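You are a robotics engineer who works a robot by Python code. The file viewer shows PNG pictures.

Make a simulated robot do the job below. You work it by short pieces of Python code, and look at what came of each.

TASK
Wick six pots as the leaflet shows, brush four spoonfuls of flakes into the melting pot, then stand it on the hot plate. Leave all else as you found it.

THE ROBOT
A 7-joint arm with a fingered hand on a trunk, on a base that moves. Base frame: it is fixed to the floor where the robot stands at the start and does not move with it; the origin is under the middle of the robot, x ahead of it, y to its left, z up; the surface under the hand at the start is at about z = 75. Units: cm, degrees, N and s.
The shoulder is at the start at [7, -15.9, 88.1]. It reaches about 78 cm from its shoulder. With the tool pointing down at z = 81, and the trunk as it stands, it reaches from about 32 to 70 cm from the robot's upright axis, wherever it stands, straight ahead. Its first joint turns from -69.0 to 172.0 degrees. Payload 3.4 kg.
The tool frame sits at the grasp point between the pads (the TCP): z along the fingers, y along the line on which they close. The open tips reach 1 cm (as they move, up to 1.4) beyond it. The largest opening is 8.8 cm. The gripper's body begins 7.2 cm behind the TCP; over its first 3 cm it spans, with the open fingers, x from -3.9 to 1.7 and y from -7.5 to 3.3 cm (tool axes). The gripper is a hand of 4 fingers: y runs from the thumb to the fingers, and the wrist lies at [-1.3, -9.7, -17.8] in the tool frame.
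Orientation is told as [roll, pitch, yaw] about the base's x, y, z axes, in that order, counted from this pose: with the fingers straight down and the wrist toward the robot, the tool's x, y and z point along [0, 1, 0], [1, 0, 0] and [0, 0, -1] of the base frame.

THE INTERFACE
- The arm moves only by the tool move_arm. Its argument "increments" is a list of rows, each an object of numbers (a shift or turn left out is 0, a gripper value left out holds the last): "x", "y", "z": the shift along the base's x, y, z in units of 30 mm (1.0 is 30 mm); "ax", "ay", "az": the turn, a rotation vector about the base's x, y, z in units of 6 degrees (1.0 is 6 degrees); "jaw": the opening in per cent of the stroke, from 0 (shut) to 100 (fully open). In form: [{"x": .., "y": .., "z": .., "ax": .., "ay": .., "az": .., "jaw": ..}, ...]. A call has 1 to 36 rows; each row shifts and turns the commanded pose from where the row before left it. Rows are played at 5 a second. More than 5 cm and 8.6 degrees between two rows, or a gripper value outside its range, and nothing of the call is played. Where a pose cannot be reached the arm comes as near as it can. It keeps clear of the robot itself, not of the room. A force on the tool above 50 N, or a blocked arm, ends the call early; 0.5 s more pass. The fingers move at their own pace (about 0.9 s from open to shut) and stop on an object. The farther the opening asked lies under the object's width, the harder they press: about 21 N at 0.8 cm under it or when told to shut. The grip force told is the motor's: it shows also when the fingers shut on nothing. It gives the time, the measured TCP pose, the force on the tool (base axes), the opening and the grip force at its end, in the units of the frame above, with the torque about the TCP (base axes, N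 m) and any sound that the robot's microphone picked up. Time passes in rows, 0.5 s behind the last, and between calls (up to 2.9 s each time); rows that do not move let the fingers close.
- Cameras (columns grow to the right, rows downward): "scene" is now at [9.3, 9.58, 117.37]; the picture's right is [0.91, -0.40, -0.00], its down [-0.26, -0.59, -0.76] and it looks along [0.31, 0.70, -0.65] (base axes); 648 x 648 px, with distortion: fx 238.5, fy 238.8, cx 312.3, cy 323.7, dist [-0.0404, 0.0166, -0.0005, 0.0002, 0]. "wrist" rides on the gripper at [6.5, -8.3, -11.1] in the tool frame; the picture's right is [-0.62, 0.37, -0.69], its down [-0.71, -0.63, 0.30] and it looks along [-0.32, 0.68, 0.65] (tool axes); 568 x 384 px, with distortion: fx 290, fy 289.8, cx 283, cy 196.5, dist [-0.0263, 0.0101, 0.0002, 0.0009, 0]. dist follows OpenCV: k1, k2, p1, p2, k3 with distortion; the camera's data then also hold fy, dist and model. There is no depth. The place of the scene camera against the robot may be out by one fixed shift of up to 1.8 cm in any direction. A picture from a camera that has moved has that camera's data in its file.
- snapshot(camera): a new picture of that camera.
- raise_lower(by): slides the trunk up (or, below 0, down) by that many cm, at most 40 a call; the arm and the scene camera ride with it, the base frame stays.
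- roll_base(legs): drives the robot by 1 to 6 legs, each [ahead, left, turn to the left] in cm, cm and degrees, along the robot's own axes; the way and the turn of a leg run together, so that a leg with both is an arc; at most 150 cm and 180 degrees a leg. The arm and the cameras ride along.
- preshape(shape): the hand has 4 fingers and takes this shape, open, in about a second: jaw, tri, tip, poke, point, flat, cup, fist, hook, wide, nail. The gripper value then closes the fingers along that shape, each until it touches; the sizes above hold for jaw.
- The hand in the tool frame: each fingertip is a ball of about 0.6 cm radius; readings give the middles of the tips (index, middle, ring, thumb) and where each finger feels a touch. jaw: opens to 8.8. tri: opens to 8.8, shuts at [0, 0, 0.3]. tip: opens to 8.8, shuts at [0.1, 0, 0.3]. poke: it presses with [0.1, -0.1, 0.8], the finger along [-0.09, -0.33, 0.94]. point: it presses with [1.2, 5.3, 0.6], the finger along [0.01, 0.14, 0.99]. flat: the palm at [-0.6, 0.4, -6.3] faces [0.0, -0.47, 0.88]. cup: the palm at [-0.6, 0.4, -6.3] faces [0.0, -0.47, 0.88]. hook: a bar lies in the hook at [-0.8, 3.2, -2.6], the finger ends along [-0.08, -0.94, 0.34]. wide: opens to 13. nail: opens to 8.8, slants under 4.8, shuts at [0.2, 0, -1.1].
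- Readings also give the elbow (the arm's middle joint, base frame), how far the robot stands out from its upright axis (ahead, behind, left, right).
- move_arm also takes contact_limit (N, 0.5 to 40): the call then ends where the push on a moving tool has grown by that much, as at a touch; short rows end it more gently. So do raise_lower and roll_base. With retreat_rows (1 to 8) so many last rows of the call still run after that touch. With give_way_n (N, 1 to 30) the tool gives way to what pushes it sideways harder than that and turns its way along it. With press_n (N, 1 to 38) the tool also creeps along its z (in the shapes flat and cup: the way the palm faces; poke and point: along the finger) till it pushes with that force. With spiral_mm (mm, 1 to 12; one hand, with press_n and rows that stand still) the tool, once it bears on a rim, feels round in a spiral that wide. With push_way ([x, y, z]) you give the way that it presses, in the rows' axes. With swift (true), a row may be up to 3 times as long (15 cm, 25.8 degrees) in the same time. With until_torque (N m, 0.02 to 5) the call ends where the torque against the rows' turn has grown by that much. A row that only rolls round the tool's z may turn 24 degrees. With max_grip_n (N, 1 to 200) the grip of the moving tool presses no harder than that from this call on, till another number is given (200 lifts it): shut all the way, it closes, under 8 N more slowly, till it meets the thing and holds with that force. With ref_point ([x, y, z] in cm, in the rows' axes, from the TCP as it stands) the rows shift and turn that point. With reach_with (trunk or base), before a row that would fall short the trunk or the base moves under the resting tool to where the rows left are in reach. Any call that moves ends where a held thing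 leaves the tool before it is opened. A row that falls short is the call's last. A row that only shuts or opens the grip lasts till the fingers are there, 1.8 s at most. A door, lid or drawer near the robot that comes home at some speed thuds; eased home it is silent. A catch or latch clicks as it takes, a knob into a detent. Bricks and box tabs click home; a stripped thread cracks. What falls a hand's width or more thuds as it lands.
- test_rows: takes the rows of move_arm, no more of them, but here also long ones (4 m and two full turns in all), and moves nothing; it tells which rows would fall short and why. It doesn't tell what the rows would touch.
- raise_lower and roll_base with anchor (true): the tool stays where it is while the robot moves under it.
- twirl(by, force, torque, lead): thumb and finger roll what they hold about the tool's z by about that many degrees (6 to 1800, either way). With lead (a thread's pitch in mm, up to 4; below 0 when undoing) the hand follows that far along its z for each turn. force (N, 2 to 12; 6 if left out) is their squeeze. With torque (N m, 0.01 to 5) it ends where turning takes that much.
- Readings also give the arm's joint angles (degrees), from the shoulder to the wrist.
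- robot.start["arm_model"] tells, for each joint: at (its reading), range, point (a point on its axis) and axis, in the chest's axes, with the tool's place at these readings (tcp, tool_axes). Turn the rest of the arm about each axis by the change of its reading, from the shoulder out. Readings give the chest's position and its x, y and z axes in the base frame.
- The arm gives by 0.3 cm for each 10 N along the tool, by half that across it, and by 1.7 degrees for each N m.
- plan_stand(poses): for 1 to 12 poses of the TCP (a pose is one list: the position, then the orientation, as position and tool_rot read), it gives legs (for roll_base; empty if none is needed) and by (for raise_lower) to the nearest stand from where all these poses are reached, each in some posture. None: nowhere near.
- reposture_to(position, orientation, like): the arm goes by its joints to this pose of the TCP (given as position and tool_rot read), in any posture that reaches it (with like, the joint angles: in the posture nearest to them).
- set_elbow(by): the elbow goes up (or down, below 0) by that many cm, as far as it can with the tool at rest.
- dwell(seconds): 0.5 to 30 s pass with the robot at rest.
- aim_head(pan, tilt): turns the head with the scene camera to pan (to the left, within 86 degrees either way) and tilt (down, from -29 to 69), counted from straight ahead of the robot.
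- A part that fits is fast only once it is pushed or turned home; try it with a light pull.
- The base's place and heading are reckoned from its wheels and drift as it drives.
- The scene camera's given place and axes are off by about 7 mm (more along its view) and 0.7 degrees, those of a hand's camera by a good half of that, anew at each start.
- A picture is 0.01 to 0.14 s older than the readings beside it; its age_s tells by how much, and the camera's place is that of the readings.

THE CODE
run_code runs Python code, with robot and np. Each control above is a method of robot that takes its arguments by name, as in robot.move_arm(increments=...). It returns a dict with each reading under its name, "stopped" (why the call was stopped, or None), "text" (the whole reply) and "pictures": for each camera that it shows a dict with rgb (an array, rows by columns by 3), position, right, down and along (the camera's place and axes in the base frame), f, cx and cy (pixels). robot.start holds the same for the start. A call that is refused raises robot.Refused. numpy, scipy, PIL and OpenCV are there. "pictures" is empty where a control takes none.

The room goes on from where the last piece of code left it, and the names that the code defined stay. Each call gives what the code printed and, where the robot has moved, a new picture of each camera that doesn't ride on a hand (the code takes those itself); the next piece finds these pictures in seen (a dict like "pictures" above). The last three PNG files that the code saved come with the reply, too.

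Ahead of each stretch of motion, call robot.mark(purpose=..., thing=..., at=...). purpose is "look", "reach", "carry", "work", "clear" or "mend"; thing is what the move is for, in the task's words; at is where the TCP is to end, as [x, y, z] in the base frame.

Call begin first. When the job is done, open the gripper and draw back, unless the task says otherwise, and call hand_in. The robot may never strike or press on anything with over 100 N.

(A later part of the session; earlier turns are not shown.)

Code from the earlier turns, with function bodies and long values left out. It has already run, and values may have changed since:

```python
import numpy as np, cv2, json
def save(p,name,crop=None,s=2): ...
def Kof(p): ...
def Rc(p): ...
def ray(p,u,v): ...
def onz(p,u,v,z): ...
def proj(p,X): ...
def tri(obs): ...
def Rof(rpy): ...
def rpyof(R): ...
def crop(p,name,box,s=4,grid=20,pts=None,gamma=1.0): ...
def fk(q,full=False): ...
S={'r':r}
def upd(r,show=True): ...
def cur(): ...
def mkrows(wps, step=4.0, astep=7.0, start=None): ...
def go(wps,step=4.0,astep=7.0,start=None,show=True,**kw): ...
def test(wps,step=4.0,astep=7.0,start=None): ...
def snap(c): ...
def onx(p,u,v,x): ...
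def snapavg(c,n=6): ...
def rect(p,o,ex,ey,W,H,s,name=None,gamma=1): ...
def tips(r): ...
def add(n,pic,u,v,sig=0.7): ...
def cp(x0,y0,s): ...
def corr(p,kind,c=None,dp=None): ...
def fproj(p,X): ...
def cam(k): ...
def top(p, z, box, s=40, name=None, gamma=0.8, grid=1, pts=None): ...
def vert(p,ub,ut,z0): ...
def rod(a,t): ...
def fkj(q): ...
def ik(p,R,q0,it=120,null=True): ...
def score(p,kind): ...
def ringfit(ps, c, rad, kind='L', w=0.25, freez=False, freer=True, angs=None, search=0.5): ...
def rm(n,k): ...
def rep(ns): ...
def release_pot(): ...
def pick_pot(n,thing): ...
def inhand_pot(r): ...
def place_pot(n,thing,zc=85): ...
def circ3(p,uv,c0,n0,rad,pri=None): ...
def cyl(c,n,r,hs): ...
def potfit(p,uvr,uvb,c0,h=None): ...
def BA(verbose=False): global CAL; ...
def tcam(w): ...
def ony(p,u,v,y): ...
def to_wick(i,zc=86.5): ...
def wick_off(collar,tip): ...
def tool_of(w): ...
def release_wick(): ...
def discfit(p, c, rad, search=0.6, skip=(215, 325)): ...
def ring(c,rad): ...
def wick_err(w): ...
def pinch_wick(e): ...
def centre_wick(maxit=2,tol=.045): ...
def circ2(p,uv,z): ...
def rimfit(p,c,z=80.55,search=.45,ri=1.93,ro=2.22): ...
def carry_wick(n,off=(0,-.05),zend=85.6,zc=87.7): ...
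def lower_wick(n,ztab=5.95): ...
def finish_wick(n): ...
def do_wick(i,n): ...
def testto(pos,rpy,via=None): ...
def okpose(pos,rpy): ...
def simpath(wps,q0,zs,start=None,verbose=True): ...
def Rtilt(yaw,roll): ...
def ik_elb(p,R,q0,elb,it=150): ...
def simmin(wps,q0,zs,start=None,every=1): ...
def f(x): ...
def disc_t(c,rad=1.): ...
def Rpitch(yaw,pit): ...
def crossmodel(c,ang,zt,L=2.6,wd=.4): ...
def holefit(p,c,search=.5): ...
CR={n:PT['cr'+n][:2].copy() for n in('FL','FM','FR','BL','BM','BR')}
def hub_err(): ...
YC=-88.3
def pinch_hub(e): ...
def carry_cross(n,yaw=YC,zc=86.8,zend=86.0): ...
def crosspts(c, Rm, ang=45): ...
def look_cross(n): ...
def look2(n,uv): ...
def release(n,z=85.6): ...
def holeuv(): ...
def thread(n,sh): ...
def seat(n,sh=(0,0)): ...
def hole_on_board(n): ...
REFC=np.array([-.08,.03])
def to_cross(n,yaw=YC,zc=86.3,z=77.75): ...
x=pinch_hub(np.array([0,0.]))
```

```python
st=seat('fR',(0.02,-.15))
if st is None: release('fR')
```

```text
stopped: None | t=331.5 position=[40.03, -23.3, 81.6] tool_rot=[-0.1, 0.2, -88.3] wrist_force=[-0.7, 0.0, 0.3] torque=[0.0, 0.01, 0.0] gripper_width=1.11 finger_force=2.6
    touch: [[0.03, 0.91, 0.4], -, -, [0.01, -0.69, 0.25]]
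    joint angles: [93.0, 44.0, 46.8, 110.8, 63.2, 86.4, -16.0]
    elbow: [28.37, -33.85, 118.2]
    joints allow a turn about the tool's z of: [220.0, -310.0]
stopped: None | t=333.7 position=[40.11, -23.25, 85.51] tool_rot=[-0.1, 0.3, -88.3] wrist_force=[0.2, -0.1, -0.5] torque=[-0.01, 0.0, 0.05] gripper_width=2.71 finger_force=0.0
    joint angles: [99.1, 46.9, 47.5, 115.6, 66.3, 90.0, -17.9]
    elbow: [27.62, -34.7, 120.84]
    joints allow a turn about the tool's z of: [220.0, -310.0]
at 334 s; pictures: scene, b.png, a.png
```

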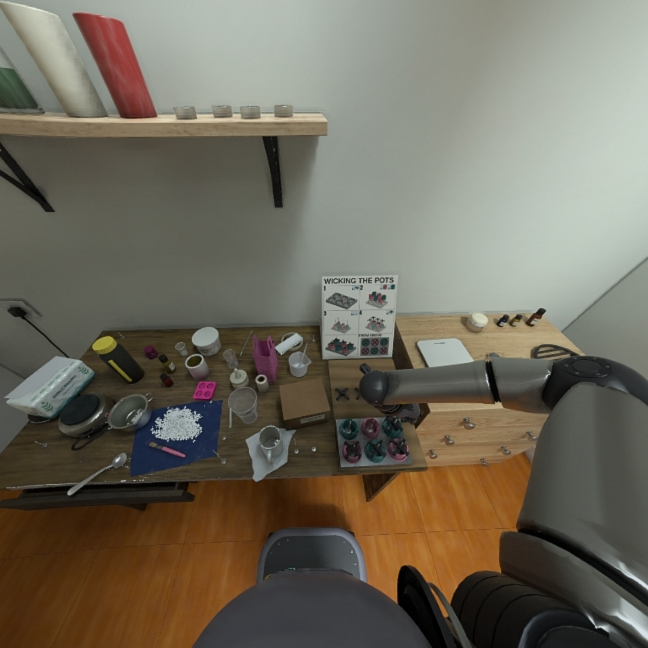

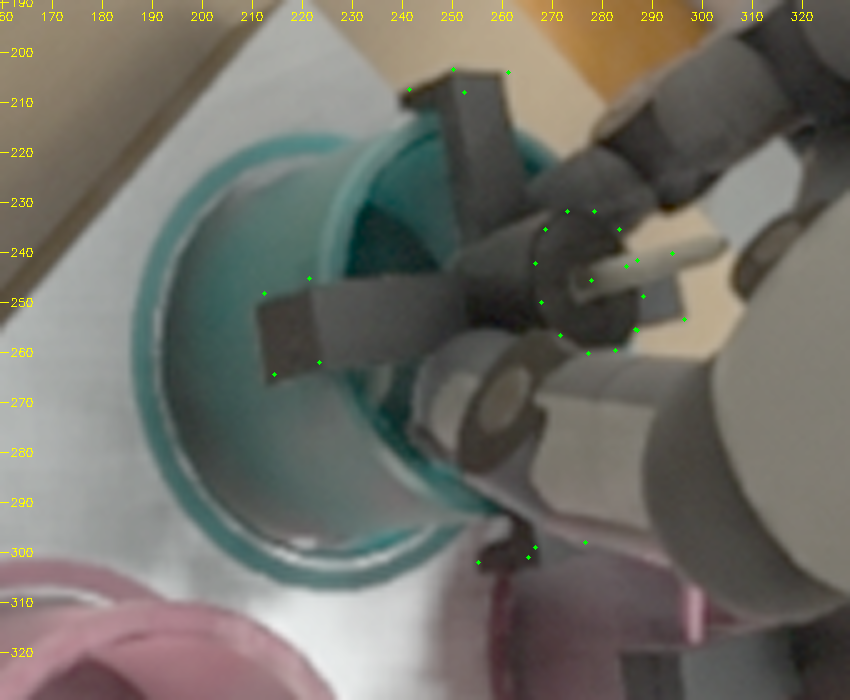

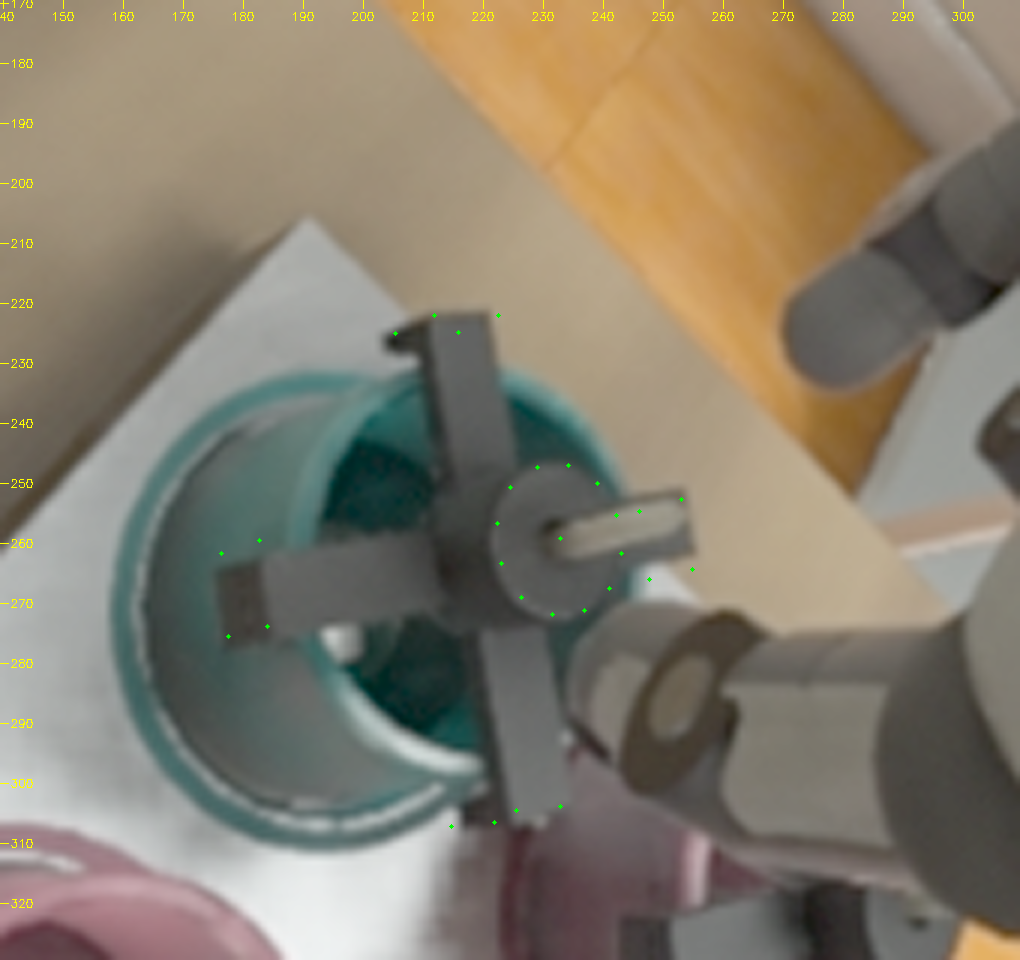

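```python
e,et,v=to_cross('BM');print(e,et,v)
```

```text
hole [ 51.62 -17.08  78.14] 0.83 in tool [-0.19 -0.23  2.26]
stopped: None | t=337.8 position=[51.82, -17.04, 77.82] tool_rot=[0.1, -0.5, -88.4] wrist_force=[0.2, -0.8, 0.0] torque=[-0.02, -0.02, 0.0] gripper_width=2.71 finger_force=0.1
    joint angles: [82.7, 19.8, 53.3, 71.2, 73.1, 81.8, -30.3]
    elbow: [33.83, -23.15, 113.88]
    joints allow a turn about the tool's z of: [60.0, -220.0]
hole [ 51.78 -17.    78.07] 0.78 in tool [-0.07  0.05 -0.37]
[ 0.01 -0.02] [0.01 0.02] 0.78
at 338 s; pictures: scene, a.png
```

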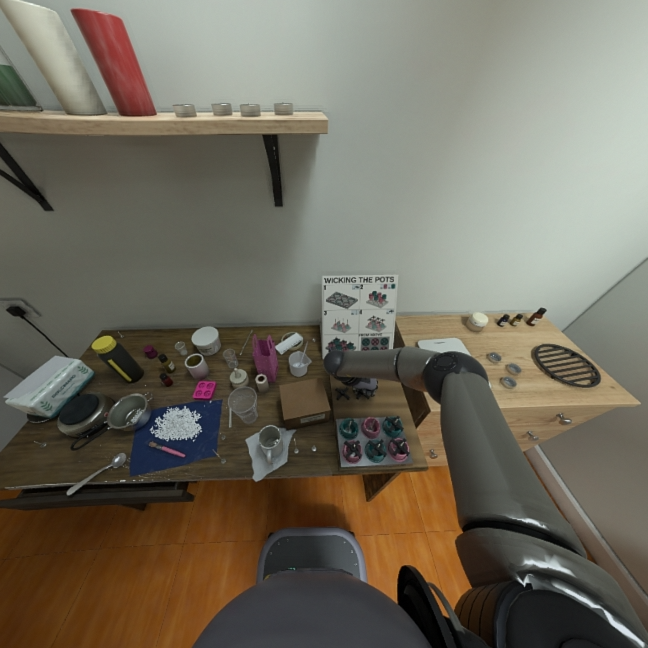

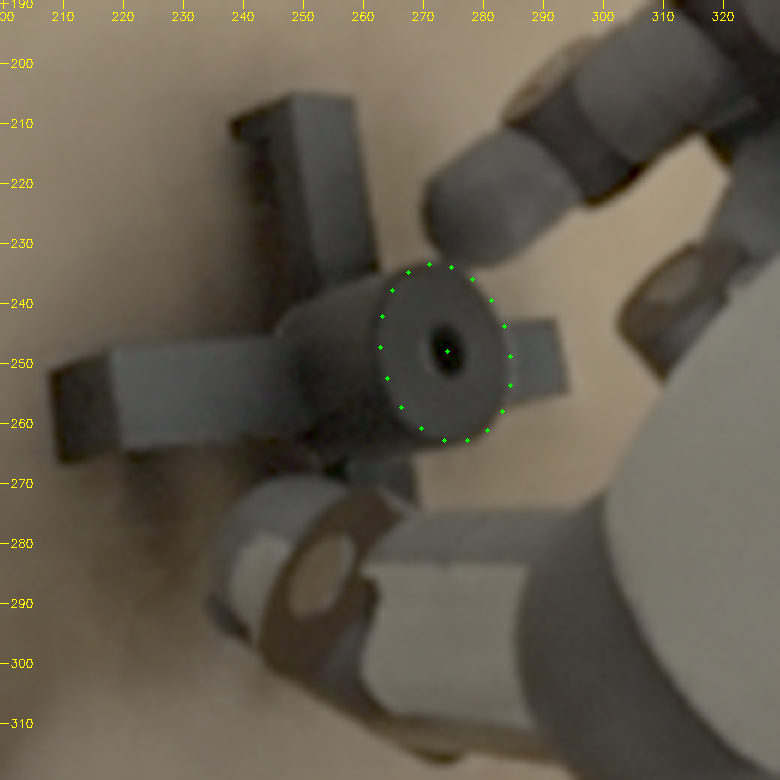

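```python
x=pinch_hub(np.array([0,0.]));print('x off',x);S['zg']=77.76
if x is not None and abs(x)<.22:
    carry_cross('fM');print(look_cross('fM'))
```

```text
stopped: None | t=339.1 position=[51.82, -17.06, 77.81] tool_rot=[0.1, -0.5, -88.4] wrist_force=[0.6, 0.7, -0.6] torque=[-0.04, 0.01, 0.01] gripper_width=1.19 finger_force=2.2
    mean force: [-0.02, -0.05, 0.32]
    touch: [[0.14, 0.65, 0.38], -, -, [0.0, -1.04, 0.3]]
    joint angles: [82.8, 19.8, 53.3, 71.3, 73.1, 81.8, -30.2]
    elbow: [33.83, -23.15, 113.88]
    joints allow a turn about the tool's z of: [60.0, -220.0]
[0.04, 1.06, 0.29] [0.09, -1.47, 0.31]
x off 0.07
stopped: None | t=341.8 position=[39.98, -17.16, 86.07] tool_rot=[-0.1, 0.3, -88.4] wrist_force=[1.0, -0.7, 0.4] torque=[-0.02, 0.01, -0.01] gripper_width=1.37 finger_force=2.4
    touch: [[0.11, 0.74, 0.42], -, -, [0.05, -0.92, 0.27]]
    joint angles: [97.7, 36.5, 51.6, 114.4, 73.2, 92.8, -11.1]
    elbow: [31.07, -30.6, 120.13]
    joints allow a turn about the tool's z of: [210.0, -320.0]
hole [ 40.03 -17.25  86.35] 0.75 rim [ 39.83 -17.44  80.55] 1.58 shift [-0.2  -0.19]
(array([-0.2 , -0.19]), np.float64(0.75), np.float64(1.58))
at 342 s; pictures: scene, a.png
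```

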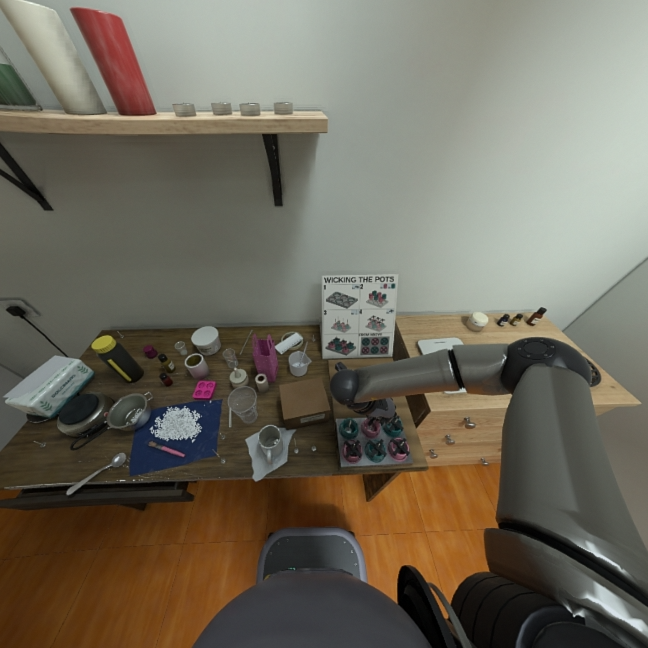

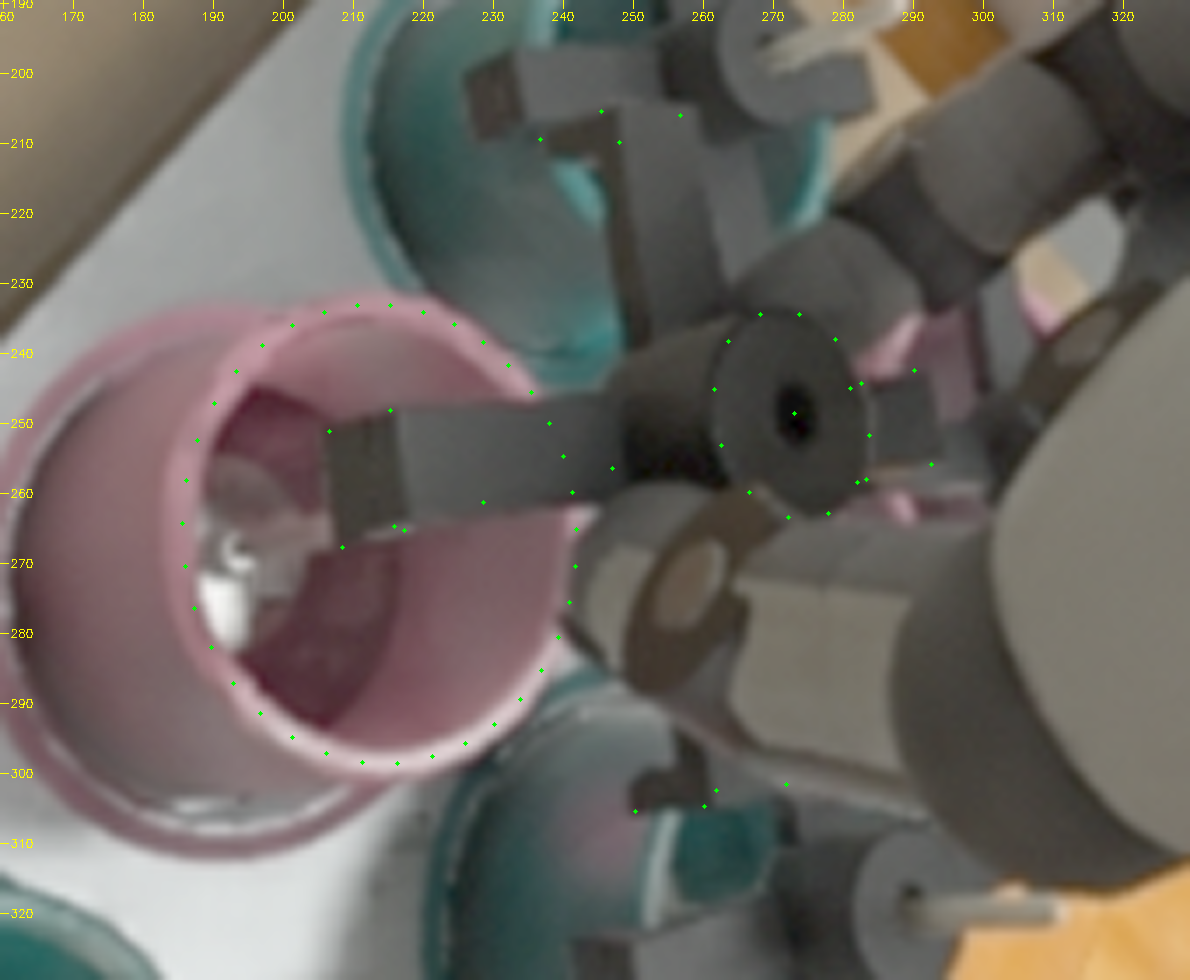

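```python
print(thread('fM',[-0.13,-0.22]))
```

```text
[272.94 248.55]
stopped: None | t=343.8 position=[39.86, -17.42, 82.85] tool_rot=[-0.2, 0.3, -88.4] wrist_force=[0.3, 0.9, -0.4] torque=[0.0, 0.02, -0.02] gripper_width=1.38 finger_force=2.5
    touch: [[0.11, 0.7, 0.42], -, -, [0.07, -0.91, 0.32]]
    joint angles: [93.9, 34.8, 49.8, 111.3, 70.5, 89.8, -10.0]
    elbow: [31.25, -30.09, 118.75]
    joints allow a turn about the tool's z of: [210.0, -320.0]
tcp [ 39.9  -17.48  82.9 ] hole [ 39.89 -17.45  83.27] rim [ 39.88 -17.44  80.55] 1.07 shift [-0.01  0.02]
[-0.01  0.02]
at 344 s; pictures: scene, a.png
```

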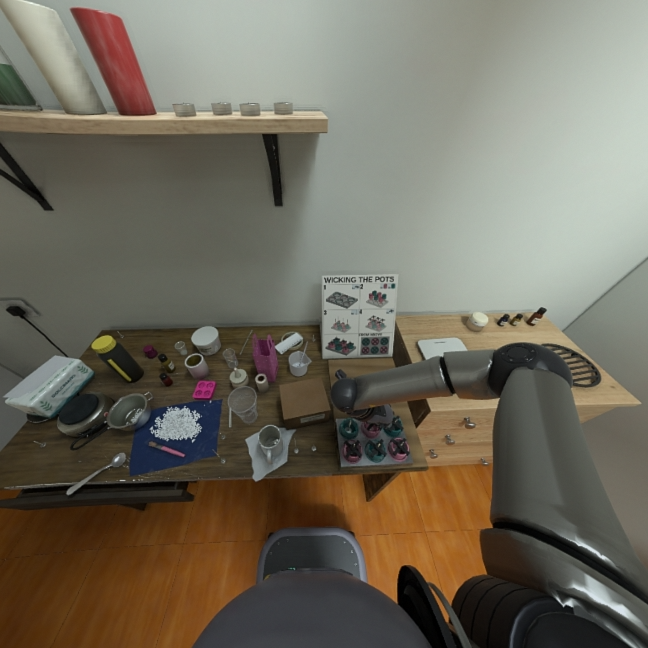

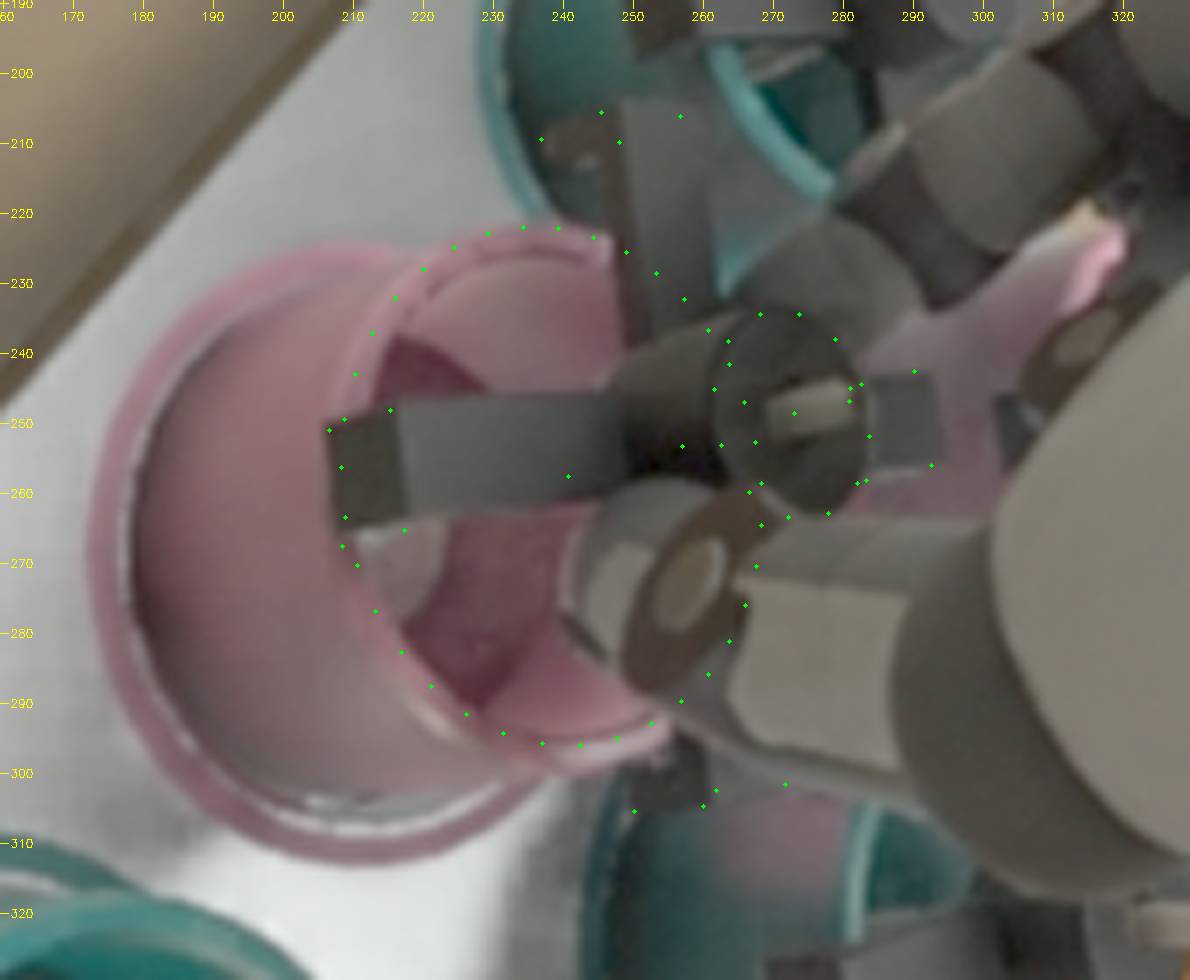

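```python
st=seat('fM',(-0.07,.08))
if st is None: release('fM')
```

```text
stopped: None | t=344.9 position=[39.68, -17.39, 81.73] tool_rot=[-0.2, 0.3, -88.4] wrist_force=[0.0, -0.5, 0.9] torque=[-0.02, 0.01, -0.02] gripper_width=1.38 finger_force=2.4
    touch: [[0.04, 0.71, 0.39], -, -, [0.15, -0.9, 0.29]]
    joint angles: [90.5, 34.5, 50.8, 109.4, 68.4, 89.6, -9.8]
    elbow: [31.37, -30.01, 117.59]
    joints allow a turn about the tool's z of: [210.0, -320.0]
stopped: None | t=347.0 position=[39.82, -17.31, 85.69] tool_rot=[-0.1, 0.3, -88.4] wrist_force=[-0.6, 0.2, 0.0] torque=[0.01, 0.0, 0.0] gripper_width=2.73 finger_force=0.1
    joint angles: [96.1, 36.9, 52.1, 114.2, 71.8, 92.9, -10.9]
    elbow: [30.82, -30.82, 119.68]
    joints allow a turn about the tool's z of: [210.0, -320.0]
at 347 s; pictures: scene, b.png, a.png
```

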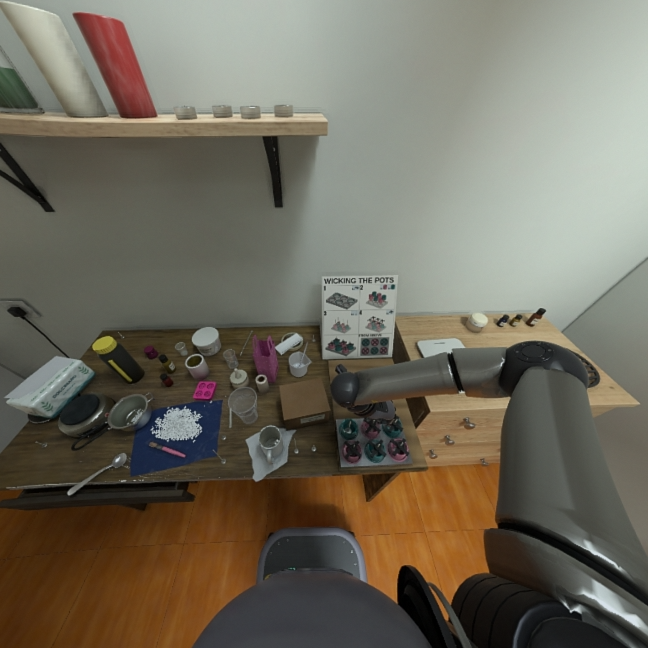

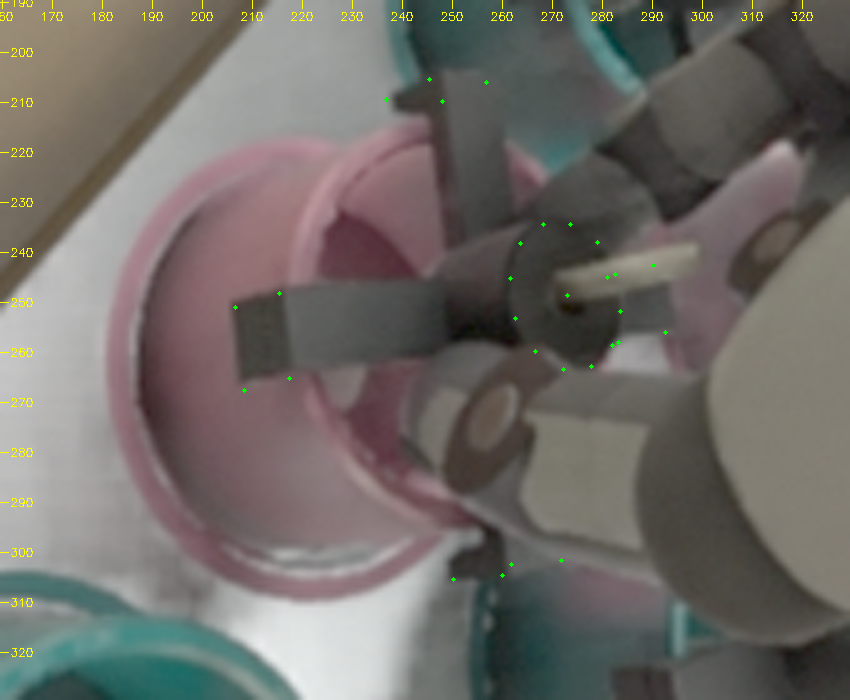

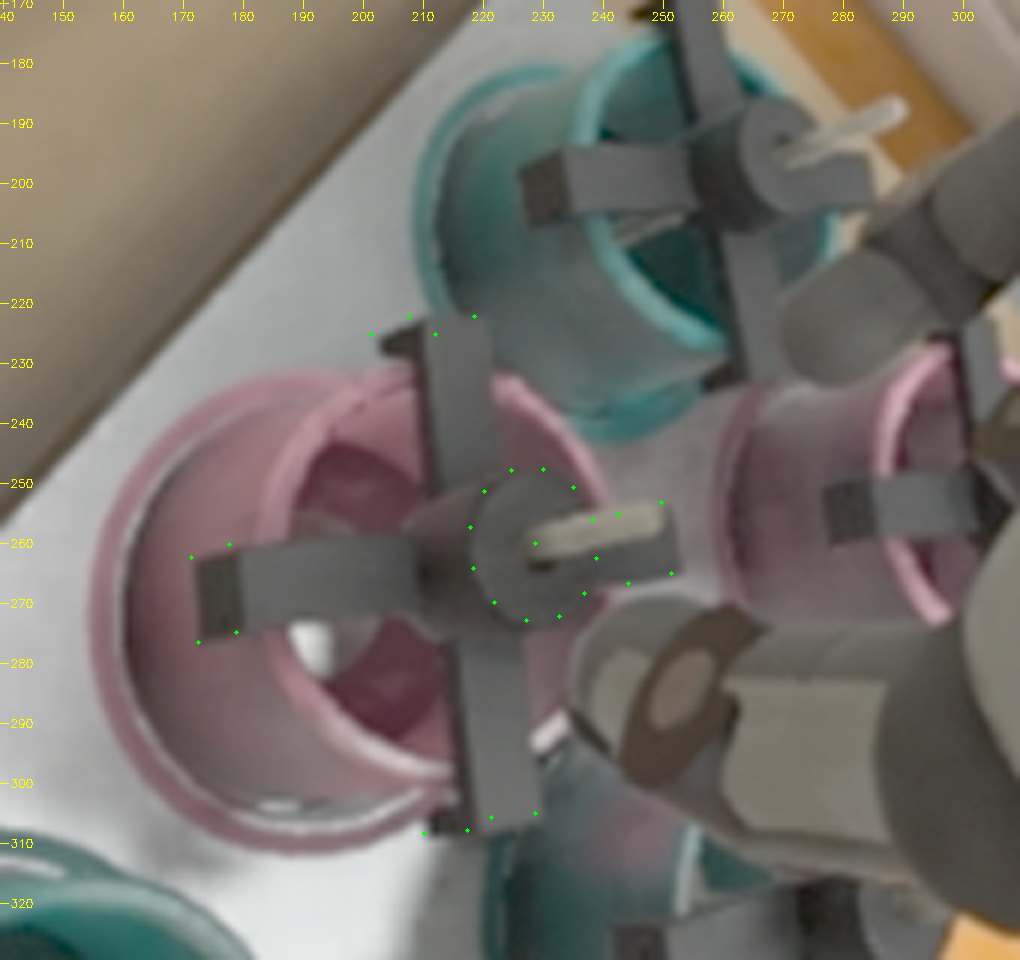

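```python
yaw=-3
r=test([dict(p=[51.72,-10.69,86.3],R=[0,0,yaw]),dict(p=[51.72,-10.69,77.8]),dict(p=[51.72,-10.69,86.8]),dict(p=[39.73,-11.18,86.8]),dict(p=[39.73,-11.18,81.7])])
if 'every row is in reach' in r['text']:
    e,et,v=to_cross('BL',yaw=yaw);print(e,et,v)
```

```text
25 every row is in reach
fingertips at the last pose, as now bent (base frame): [[41.6, -11.4, 81.3], [39.4, -12.0, 85.6], [39.0, -13.3, 86.3], [37.7, -11.2, 81.4]]
hole [ 51.71 -10.71  78.15] 0.76 in tool [0.07 0.01 2.04]
stopped: None | t=352.6 position=[51.75, -10.7, 77.77] tool_rot=[0.2, 0.2, -2.8] wrist_force=[1.0, 0.5, 0.0] torque=[-0.01, 0.01, 0.0] gripper_width=2.73 finger_force=0.1
    joint angles: [91.5, 30.5, 41.6, 96.9, 29.4, 44.0, -67.3]
    elbow: [32.15, -28.48, 117.3]
    joints allow a turn about the tool's z of: [130.0, -140.0]
hole [ 51.77 -10.7   78.18] 0.82 in tool [-0.13  0.12 -0.31]
[ 0.09 -0.06] [-0.05  0.09] 0.82
at 353 s; pictures: scene, a.png
```

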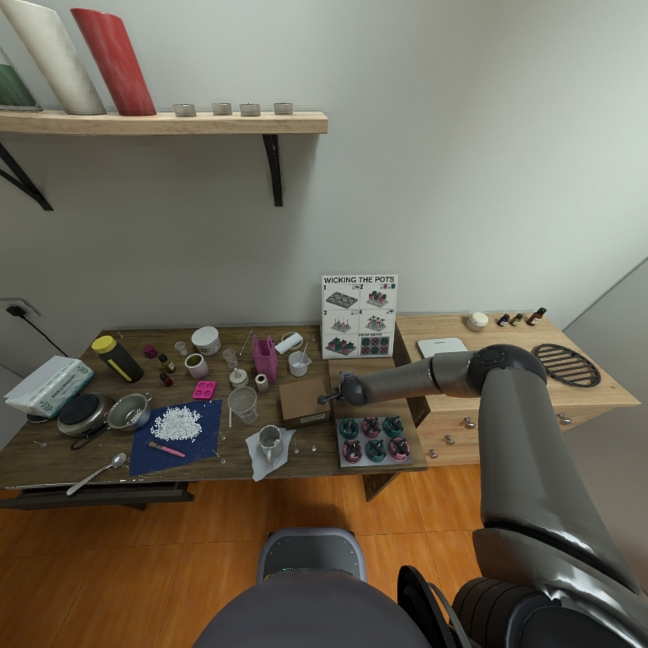

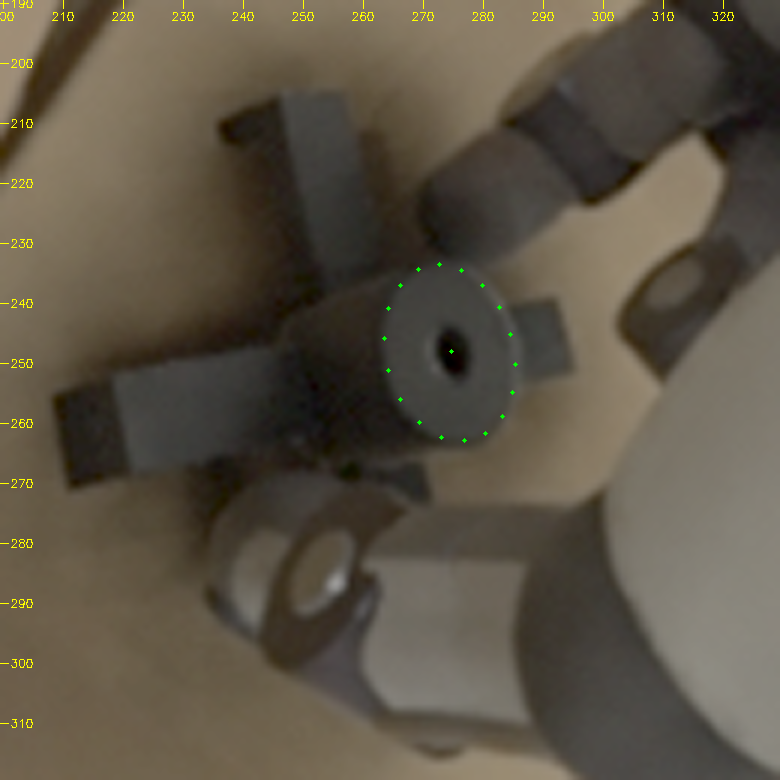

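```python
x=pinch_hub(np.array([0,0.]));print('x off',x);S['zg']=77.78
if x is not None and abs(x)<.22:
    carry_cross('fL',yaw=-3);print(look_cross('fL'))
```

```text
stopped: None | t=353.9 position=[51.71, -10.72, 77.8] tool_rot=[0.2, 0.2, -2.8] wrist_force=[0.2, -0.7, 0.3] torque=[0.01, -0.03, 0.04] gripper_width=0.9 finger_force=2.6
    mean force: [-0.01, -0.03, 0.17]
    touch: [[0.04, 0.67, 0.43], -, -, [0.04, -0.87, 0.31]]
    joint angles: [91.5, 30.5, 41.6, 96.9, 29.4, 44.0, -67.2]
    elbow: [32.15, -28.48, 117.3]
    joints allow a turn about the tool's z of: [130.0, -140.0]
[0.1, 1.06, 0.44] [0.01, -1.42, 0.26]
x off 0.04
stopped: None | t=356.6 position=[39.51, -11.02, 86.04] tool_rot=[0.1, 0.2, -2.8] wrist_force=[1.0, -0.5, -0.2] torque=[-0.01, -0.03, -0.02] gripper_width=1.08 finger_force=2.5
    touch: [[0.02, 0.74, 0.44], -, -, [-0.07, -0.85, 0.24]]
    joint angles: [105.5, 44.2, 36.6, 133.6, 24.3, 63.5, -61.7]
    elbow: [28.1, -34.26, 122.59]
    joints allow a turn about the tool's z of: [290.0, -250.0]
hole [ 39.48 -11.09  86.46] 0.78 rim [ 39.93 -11.23  80.55] 1.36 shift [ 0.45 -0.14]
(array([ 0.45, -0.14]), np.float64(0.78), np.float64(1.36))
at 357 s; pictures: scene, a.png
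```

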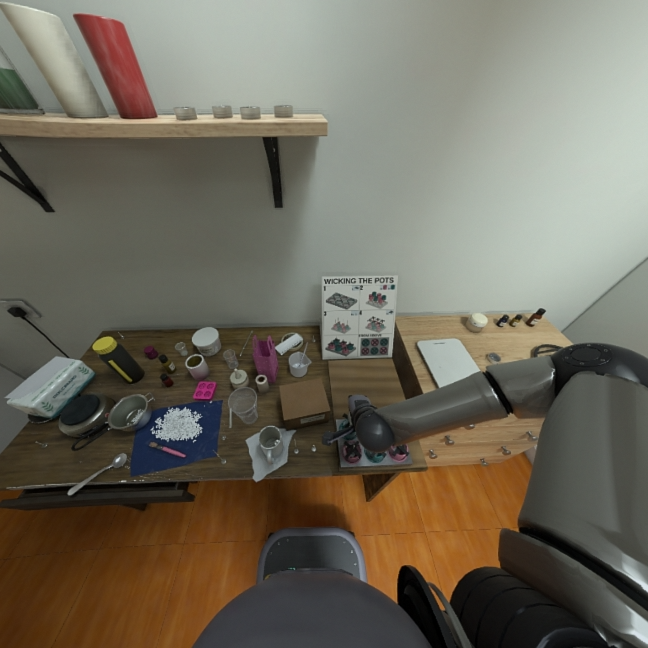

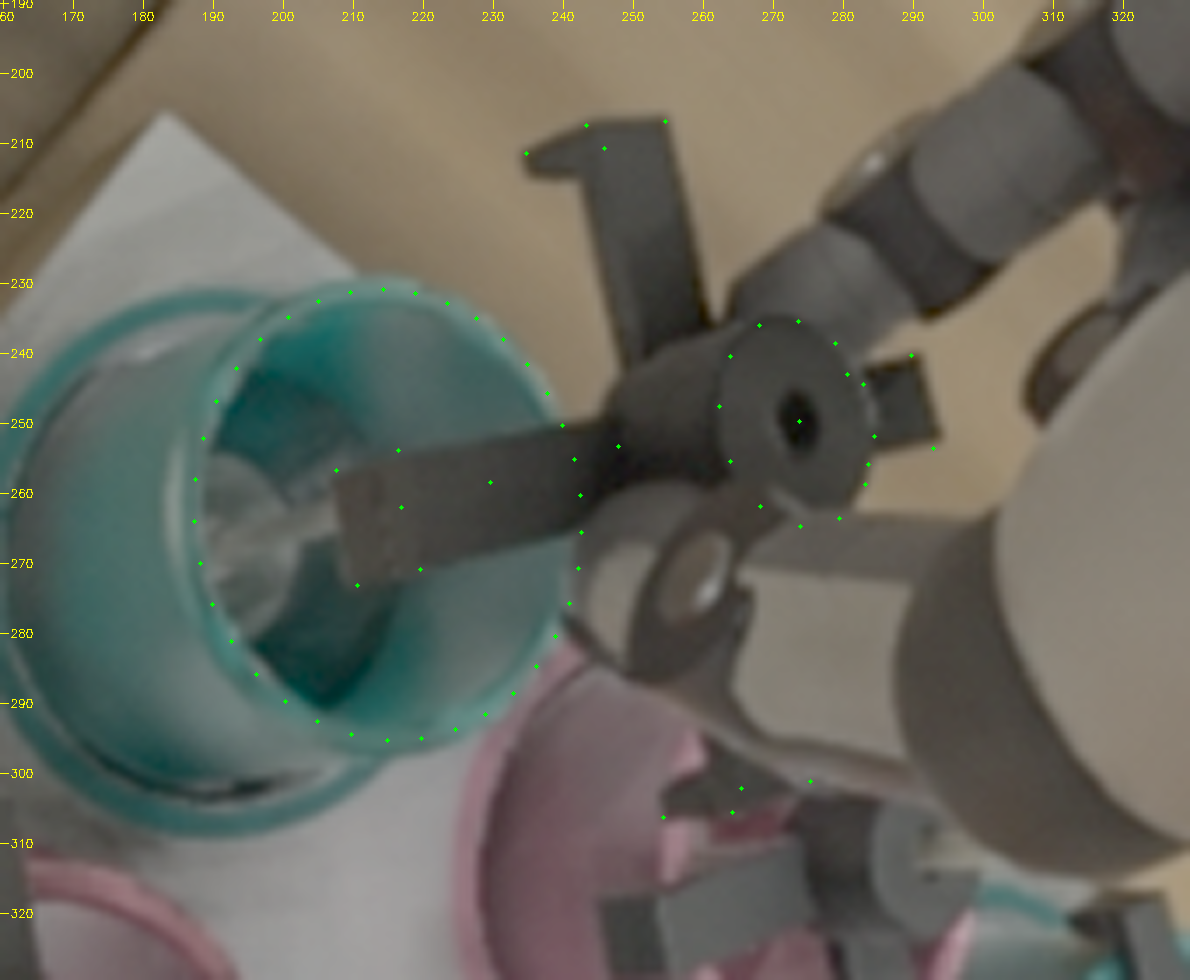

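```python
print(thread('fL',[0.41,-0.07]))
```

```text
[273.7  249.77]
stopped: None | t=358.5 position=[40.05, -11.11, 82.99] tool_rot=[0.2, 0.2, -2.8] wrist_force=[-0.8, 0.7, -1.0] torque=[0.02, 0.0, 0.03] gripper_width=1.08 finger_force=2.5
    touch: [[0.02, 0.74, 0.44], -, -, [0.01, -1.02, 0.33]]
    joint angles: [99.9, 41.7, 36.1, 128.4, 19.9, 62.0, -58.8]
    elbow: [29.24, -33.2, 120.8]
    joints allow a turn about the tool's z of: [300.0, -240.0]
tcp [ 39.97 -11.06  82.85] hole [ 39.93 -11.16  83.2 ] rim [ 39.45 -11.22  80.55] 1.08 shift [-0.49 -0.06]
[-0.49 -0.06]
at 359 s; pictures: scene, a.png
```

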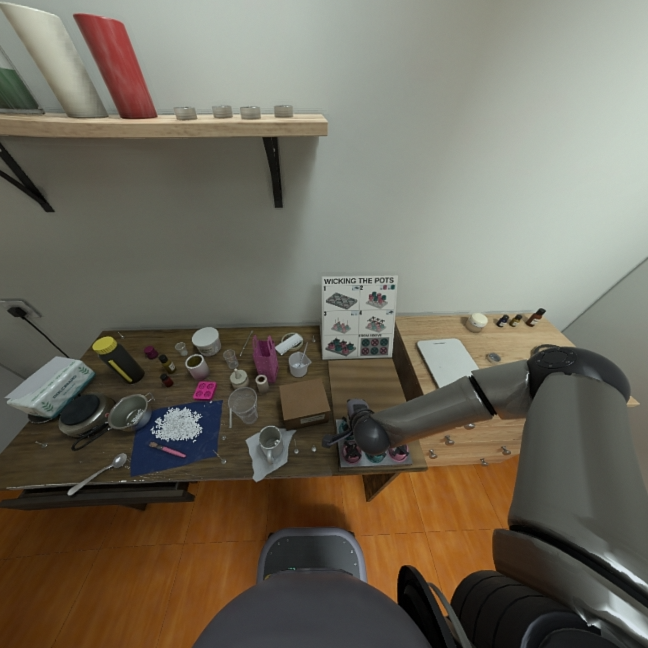

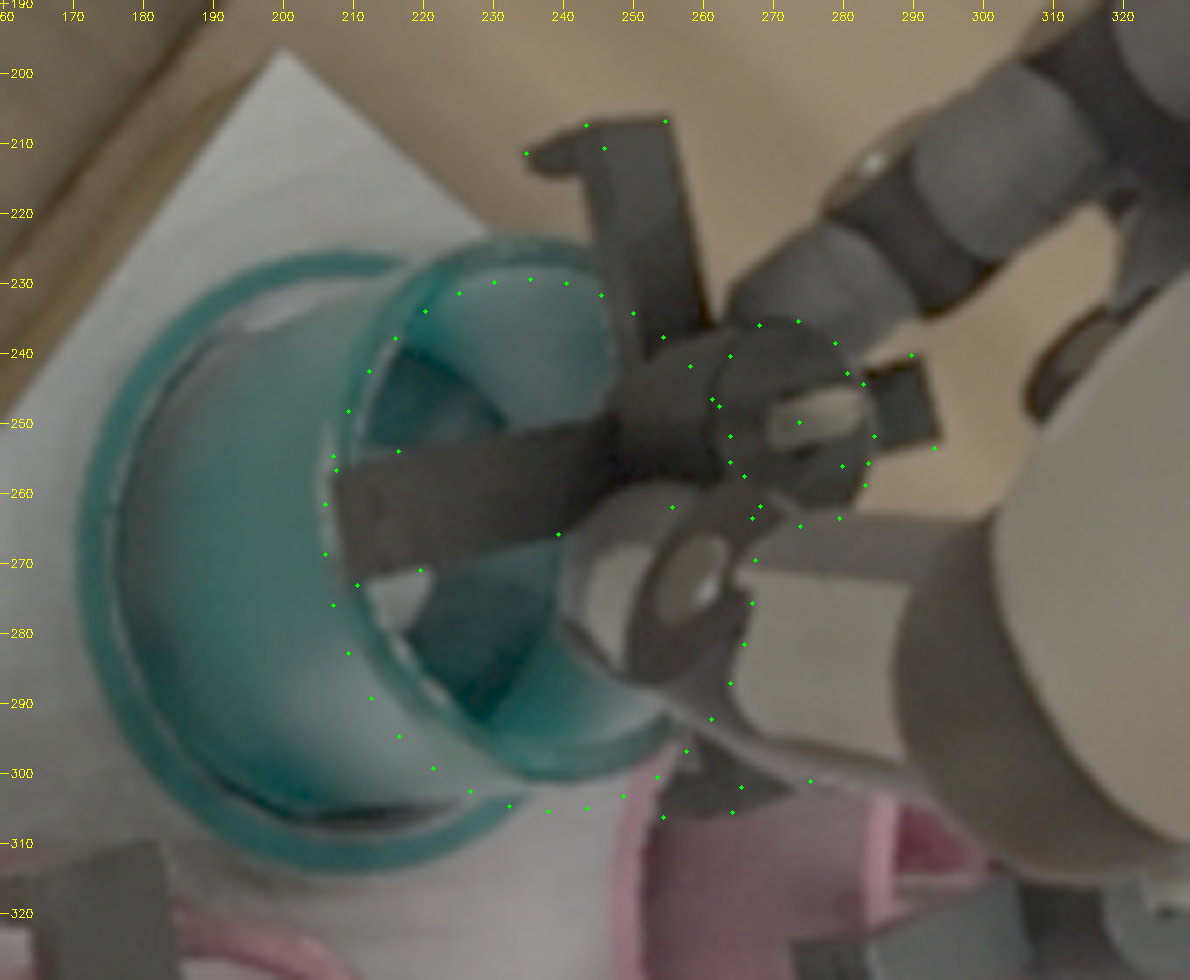

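```python
w=S['w'];cw=corr(w,'w');pt,Rt=tool_of(w)
uv=[(235,225.5),(225,227.5),(216,235),(210.5,247),(211,276),(217.5,287.5),(228,296.5),(240,299.3),(250,297.5)]
Q=np.array([onz(cw,u,v,80.55) for u,v in uv])[:,:2]
from scipy.optimize import least_squares
f=least_squares(lambda c:np.linalg.norm(Q-c,axis=1)-2.07,[39.8,-11.2]);print(f.x,f.fun)
c=onz(cw,*S['uv'],pt[2]+78.13-S['zg']);print(c,f.x-c[:2])
crop(w,'a.png',(160,190,330,330),7,10,fproj(cw,ring([*f.x,80.55],2.07)),.5)
```

```text
[ 39.75 -11.16] [-0.03  0.01  0.01 -0.03  0.01  0.01  0.01 -0.02 -0.02]
[ 39.93 -11.16  83.2 ] [-0.18 -0.01]
at 359 s; pictures: a.png
```

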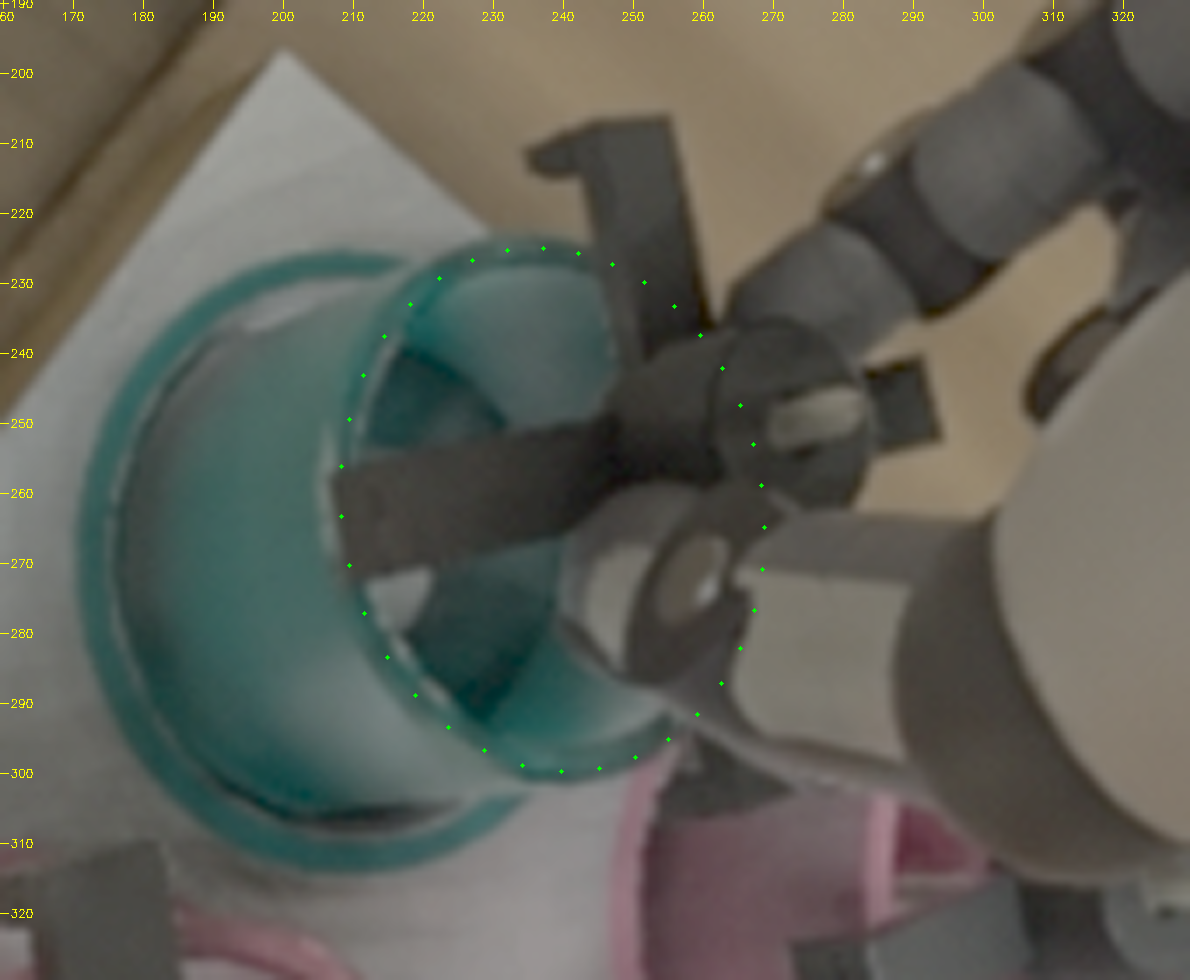

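```python
st=seat('fL',(-0.17,-0.01))
if st is None: release('fL')
w=S['w'];crop(w,'c.png',(0,0,568,384),2,50,None,.6)
```

```text
stopped: None | t=359.6 position=[40.0, -11.02, 81.68] tool_rot=[0.2, 0.2, -2.8] wrist_force=[0.0, 0.1, 1.0] torque=[0.0, 0.03, -0.01] gripper_width=1.08 finger_force=2.7
    touch: [[0.11, 0.7, 0.4], -, -, [0.06, -0.93, 0.32]]
    joint angles: [97.7, 40.8, 36.0, 126.8, 18.1, 61.8, -57.5]
    elbow: [29.25, -32.76, 120.14]
    joints allow a turn about the tool's z of: [300.0, -240.0]
stopped: None | t=362.0 position=[39.75, -10.97, 85.63] tool_rot=[0.2, 0.2, -2.8] wrist_force=[-0.1, 0.7, -0.5] torque=[0.0, 0.0, 0.03] gripper_width=2.66 finger_force=0.0
    joint angles: [104.8, 43.9, 36.7, 132.5, 24.0, 62.8, -61.7]
    elbow: [28.22, -33.97, 122.86]
    joints allow a turn about the tool's z of: [290.0, -250.0]
at 362 s; pictures: scene, b.png, a.png, c.png
```

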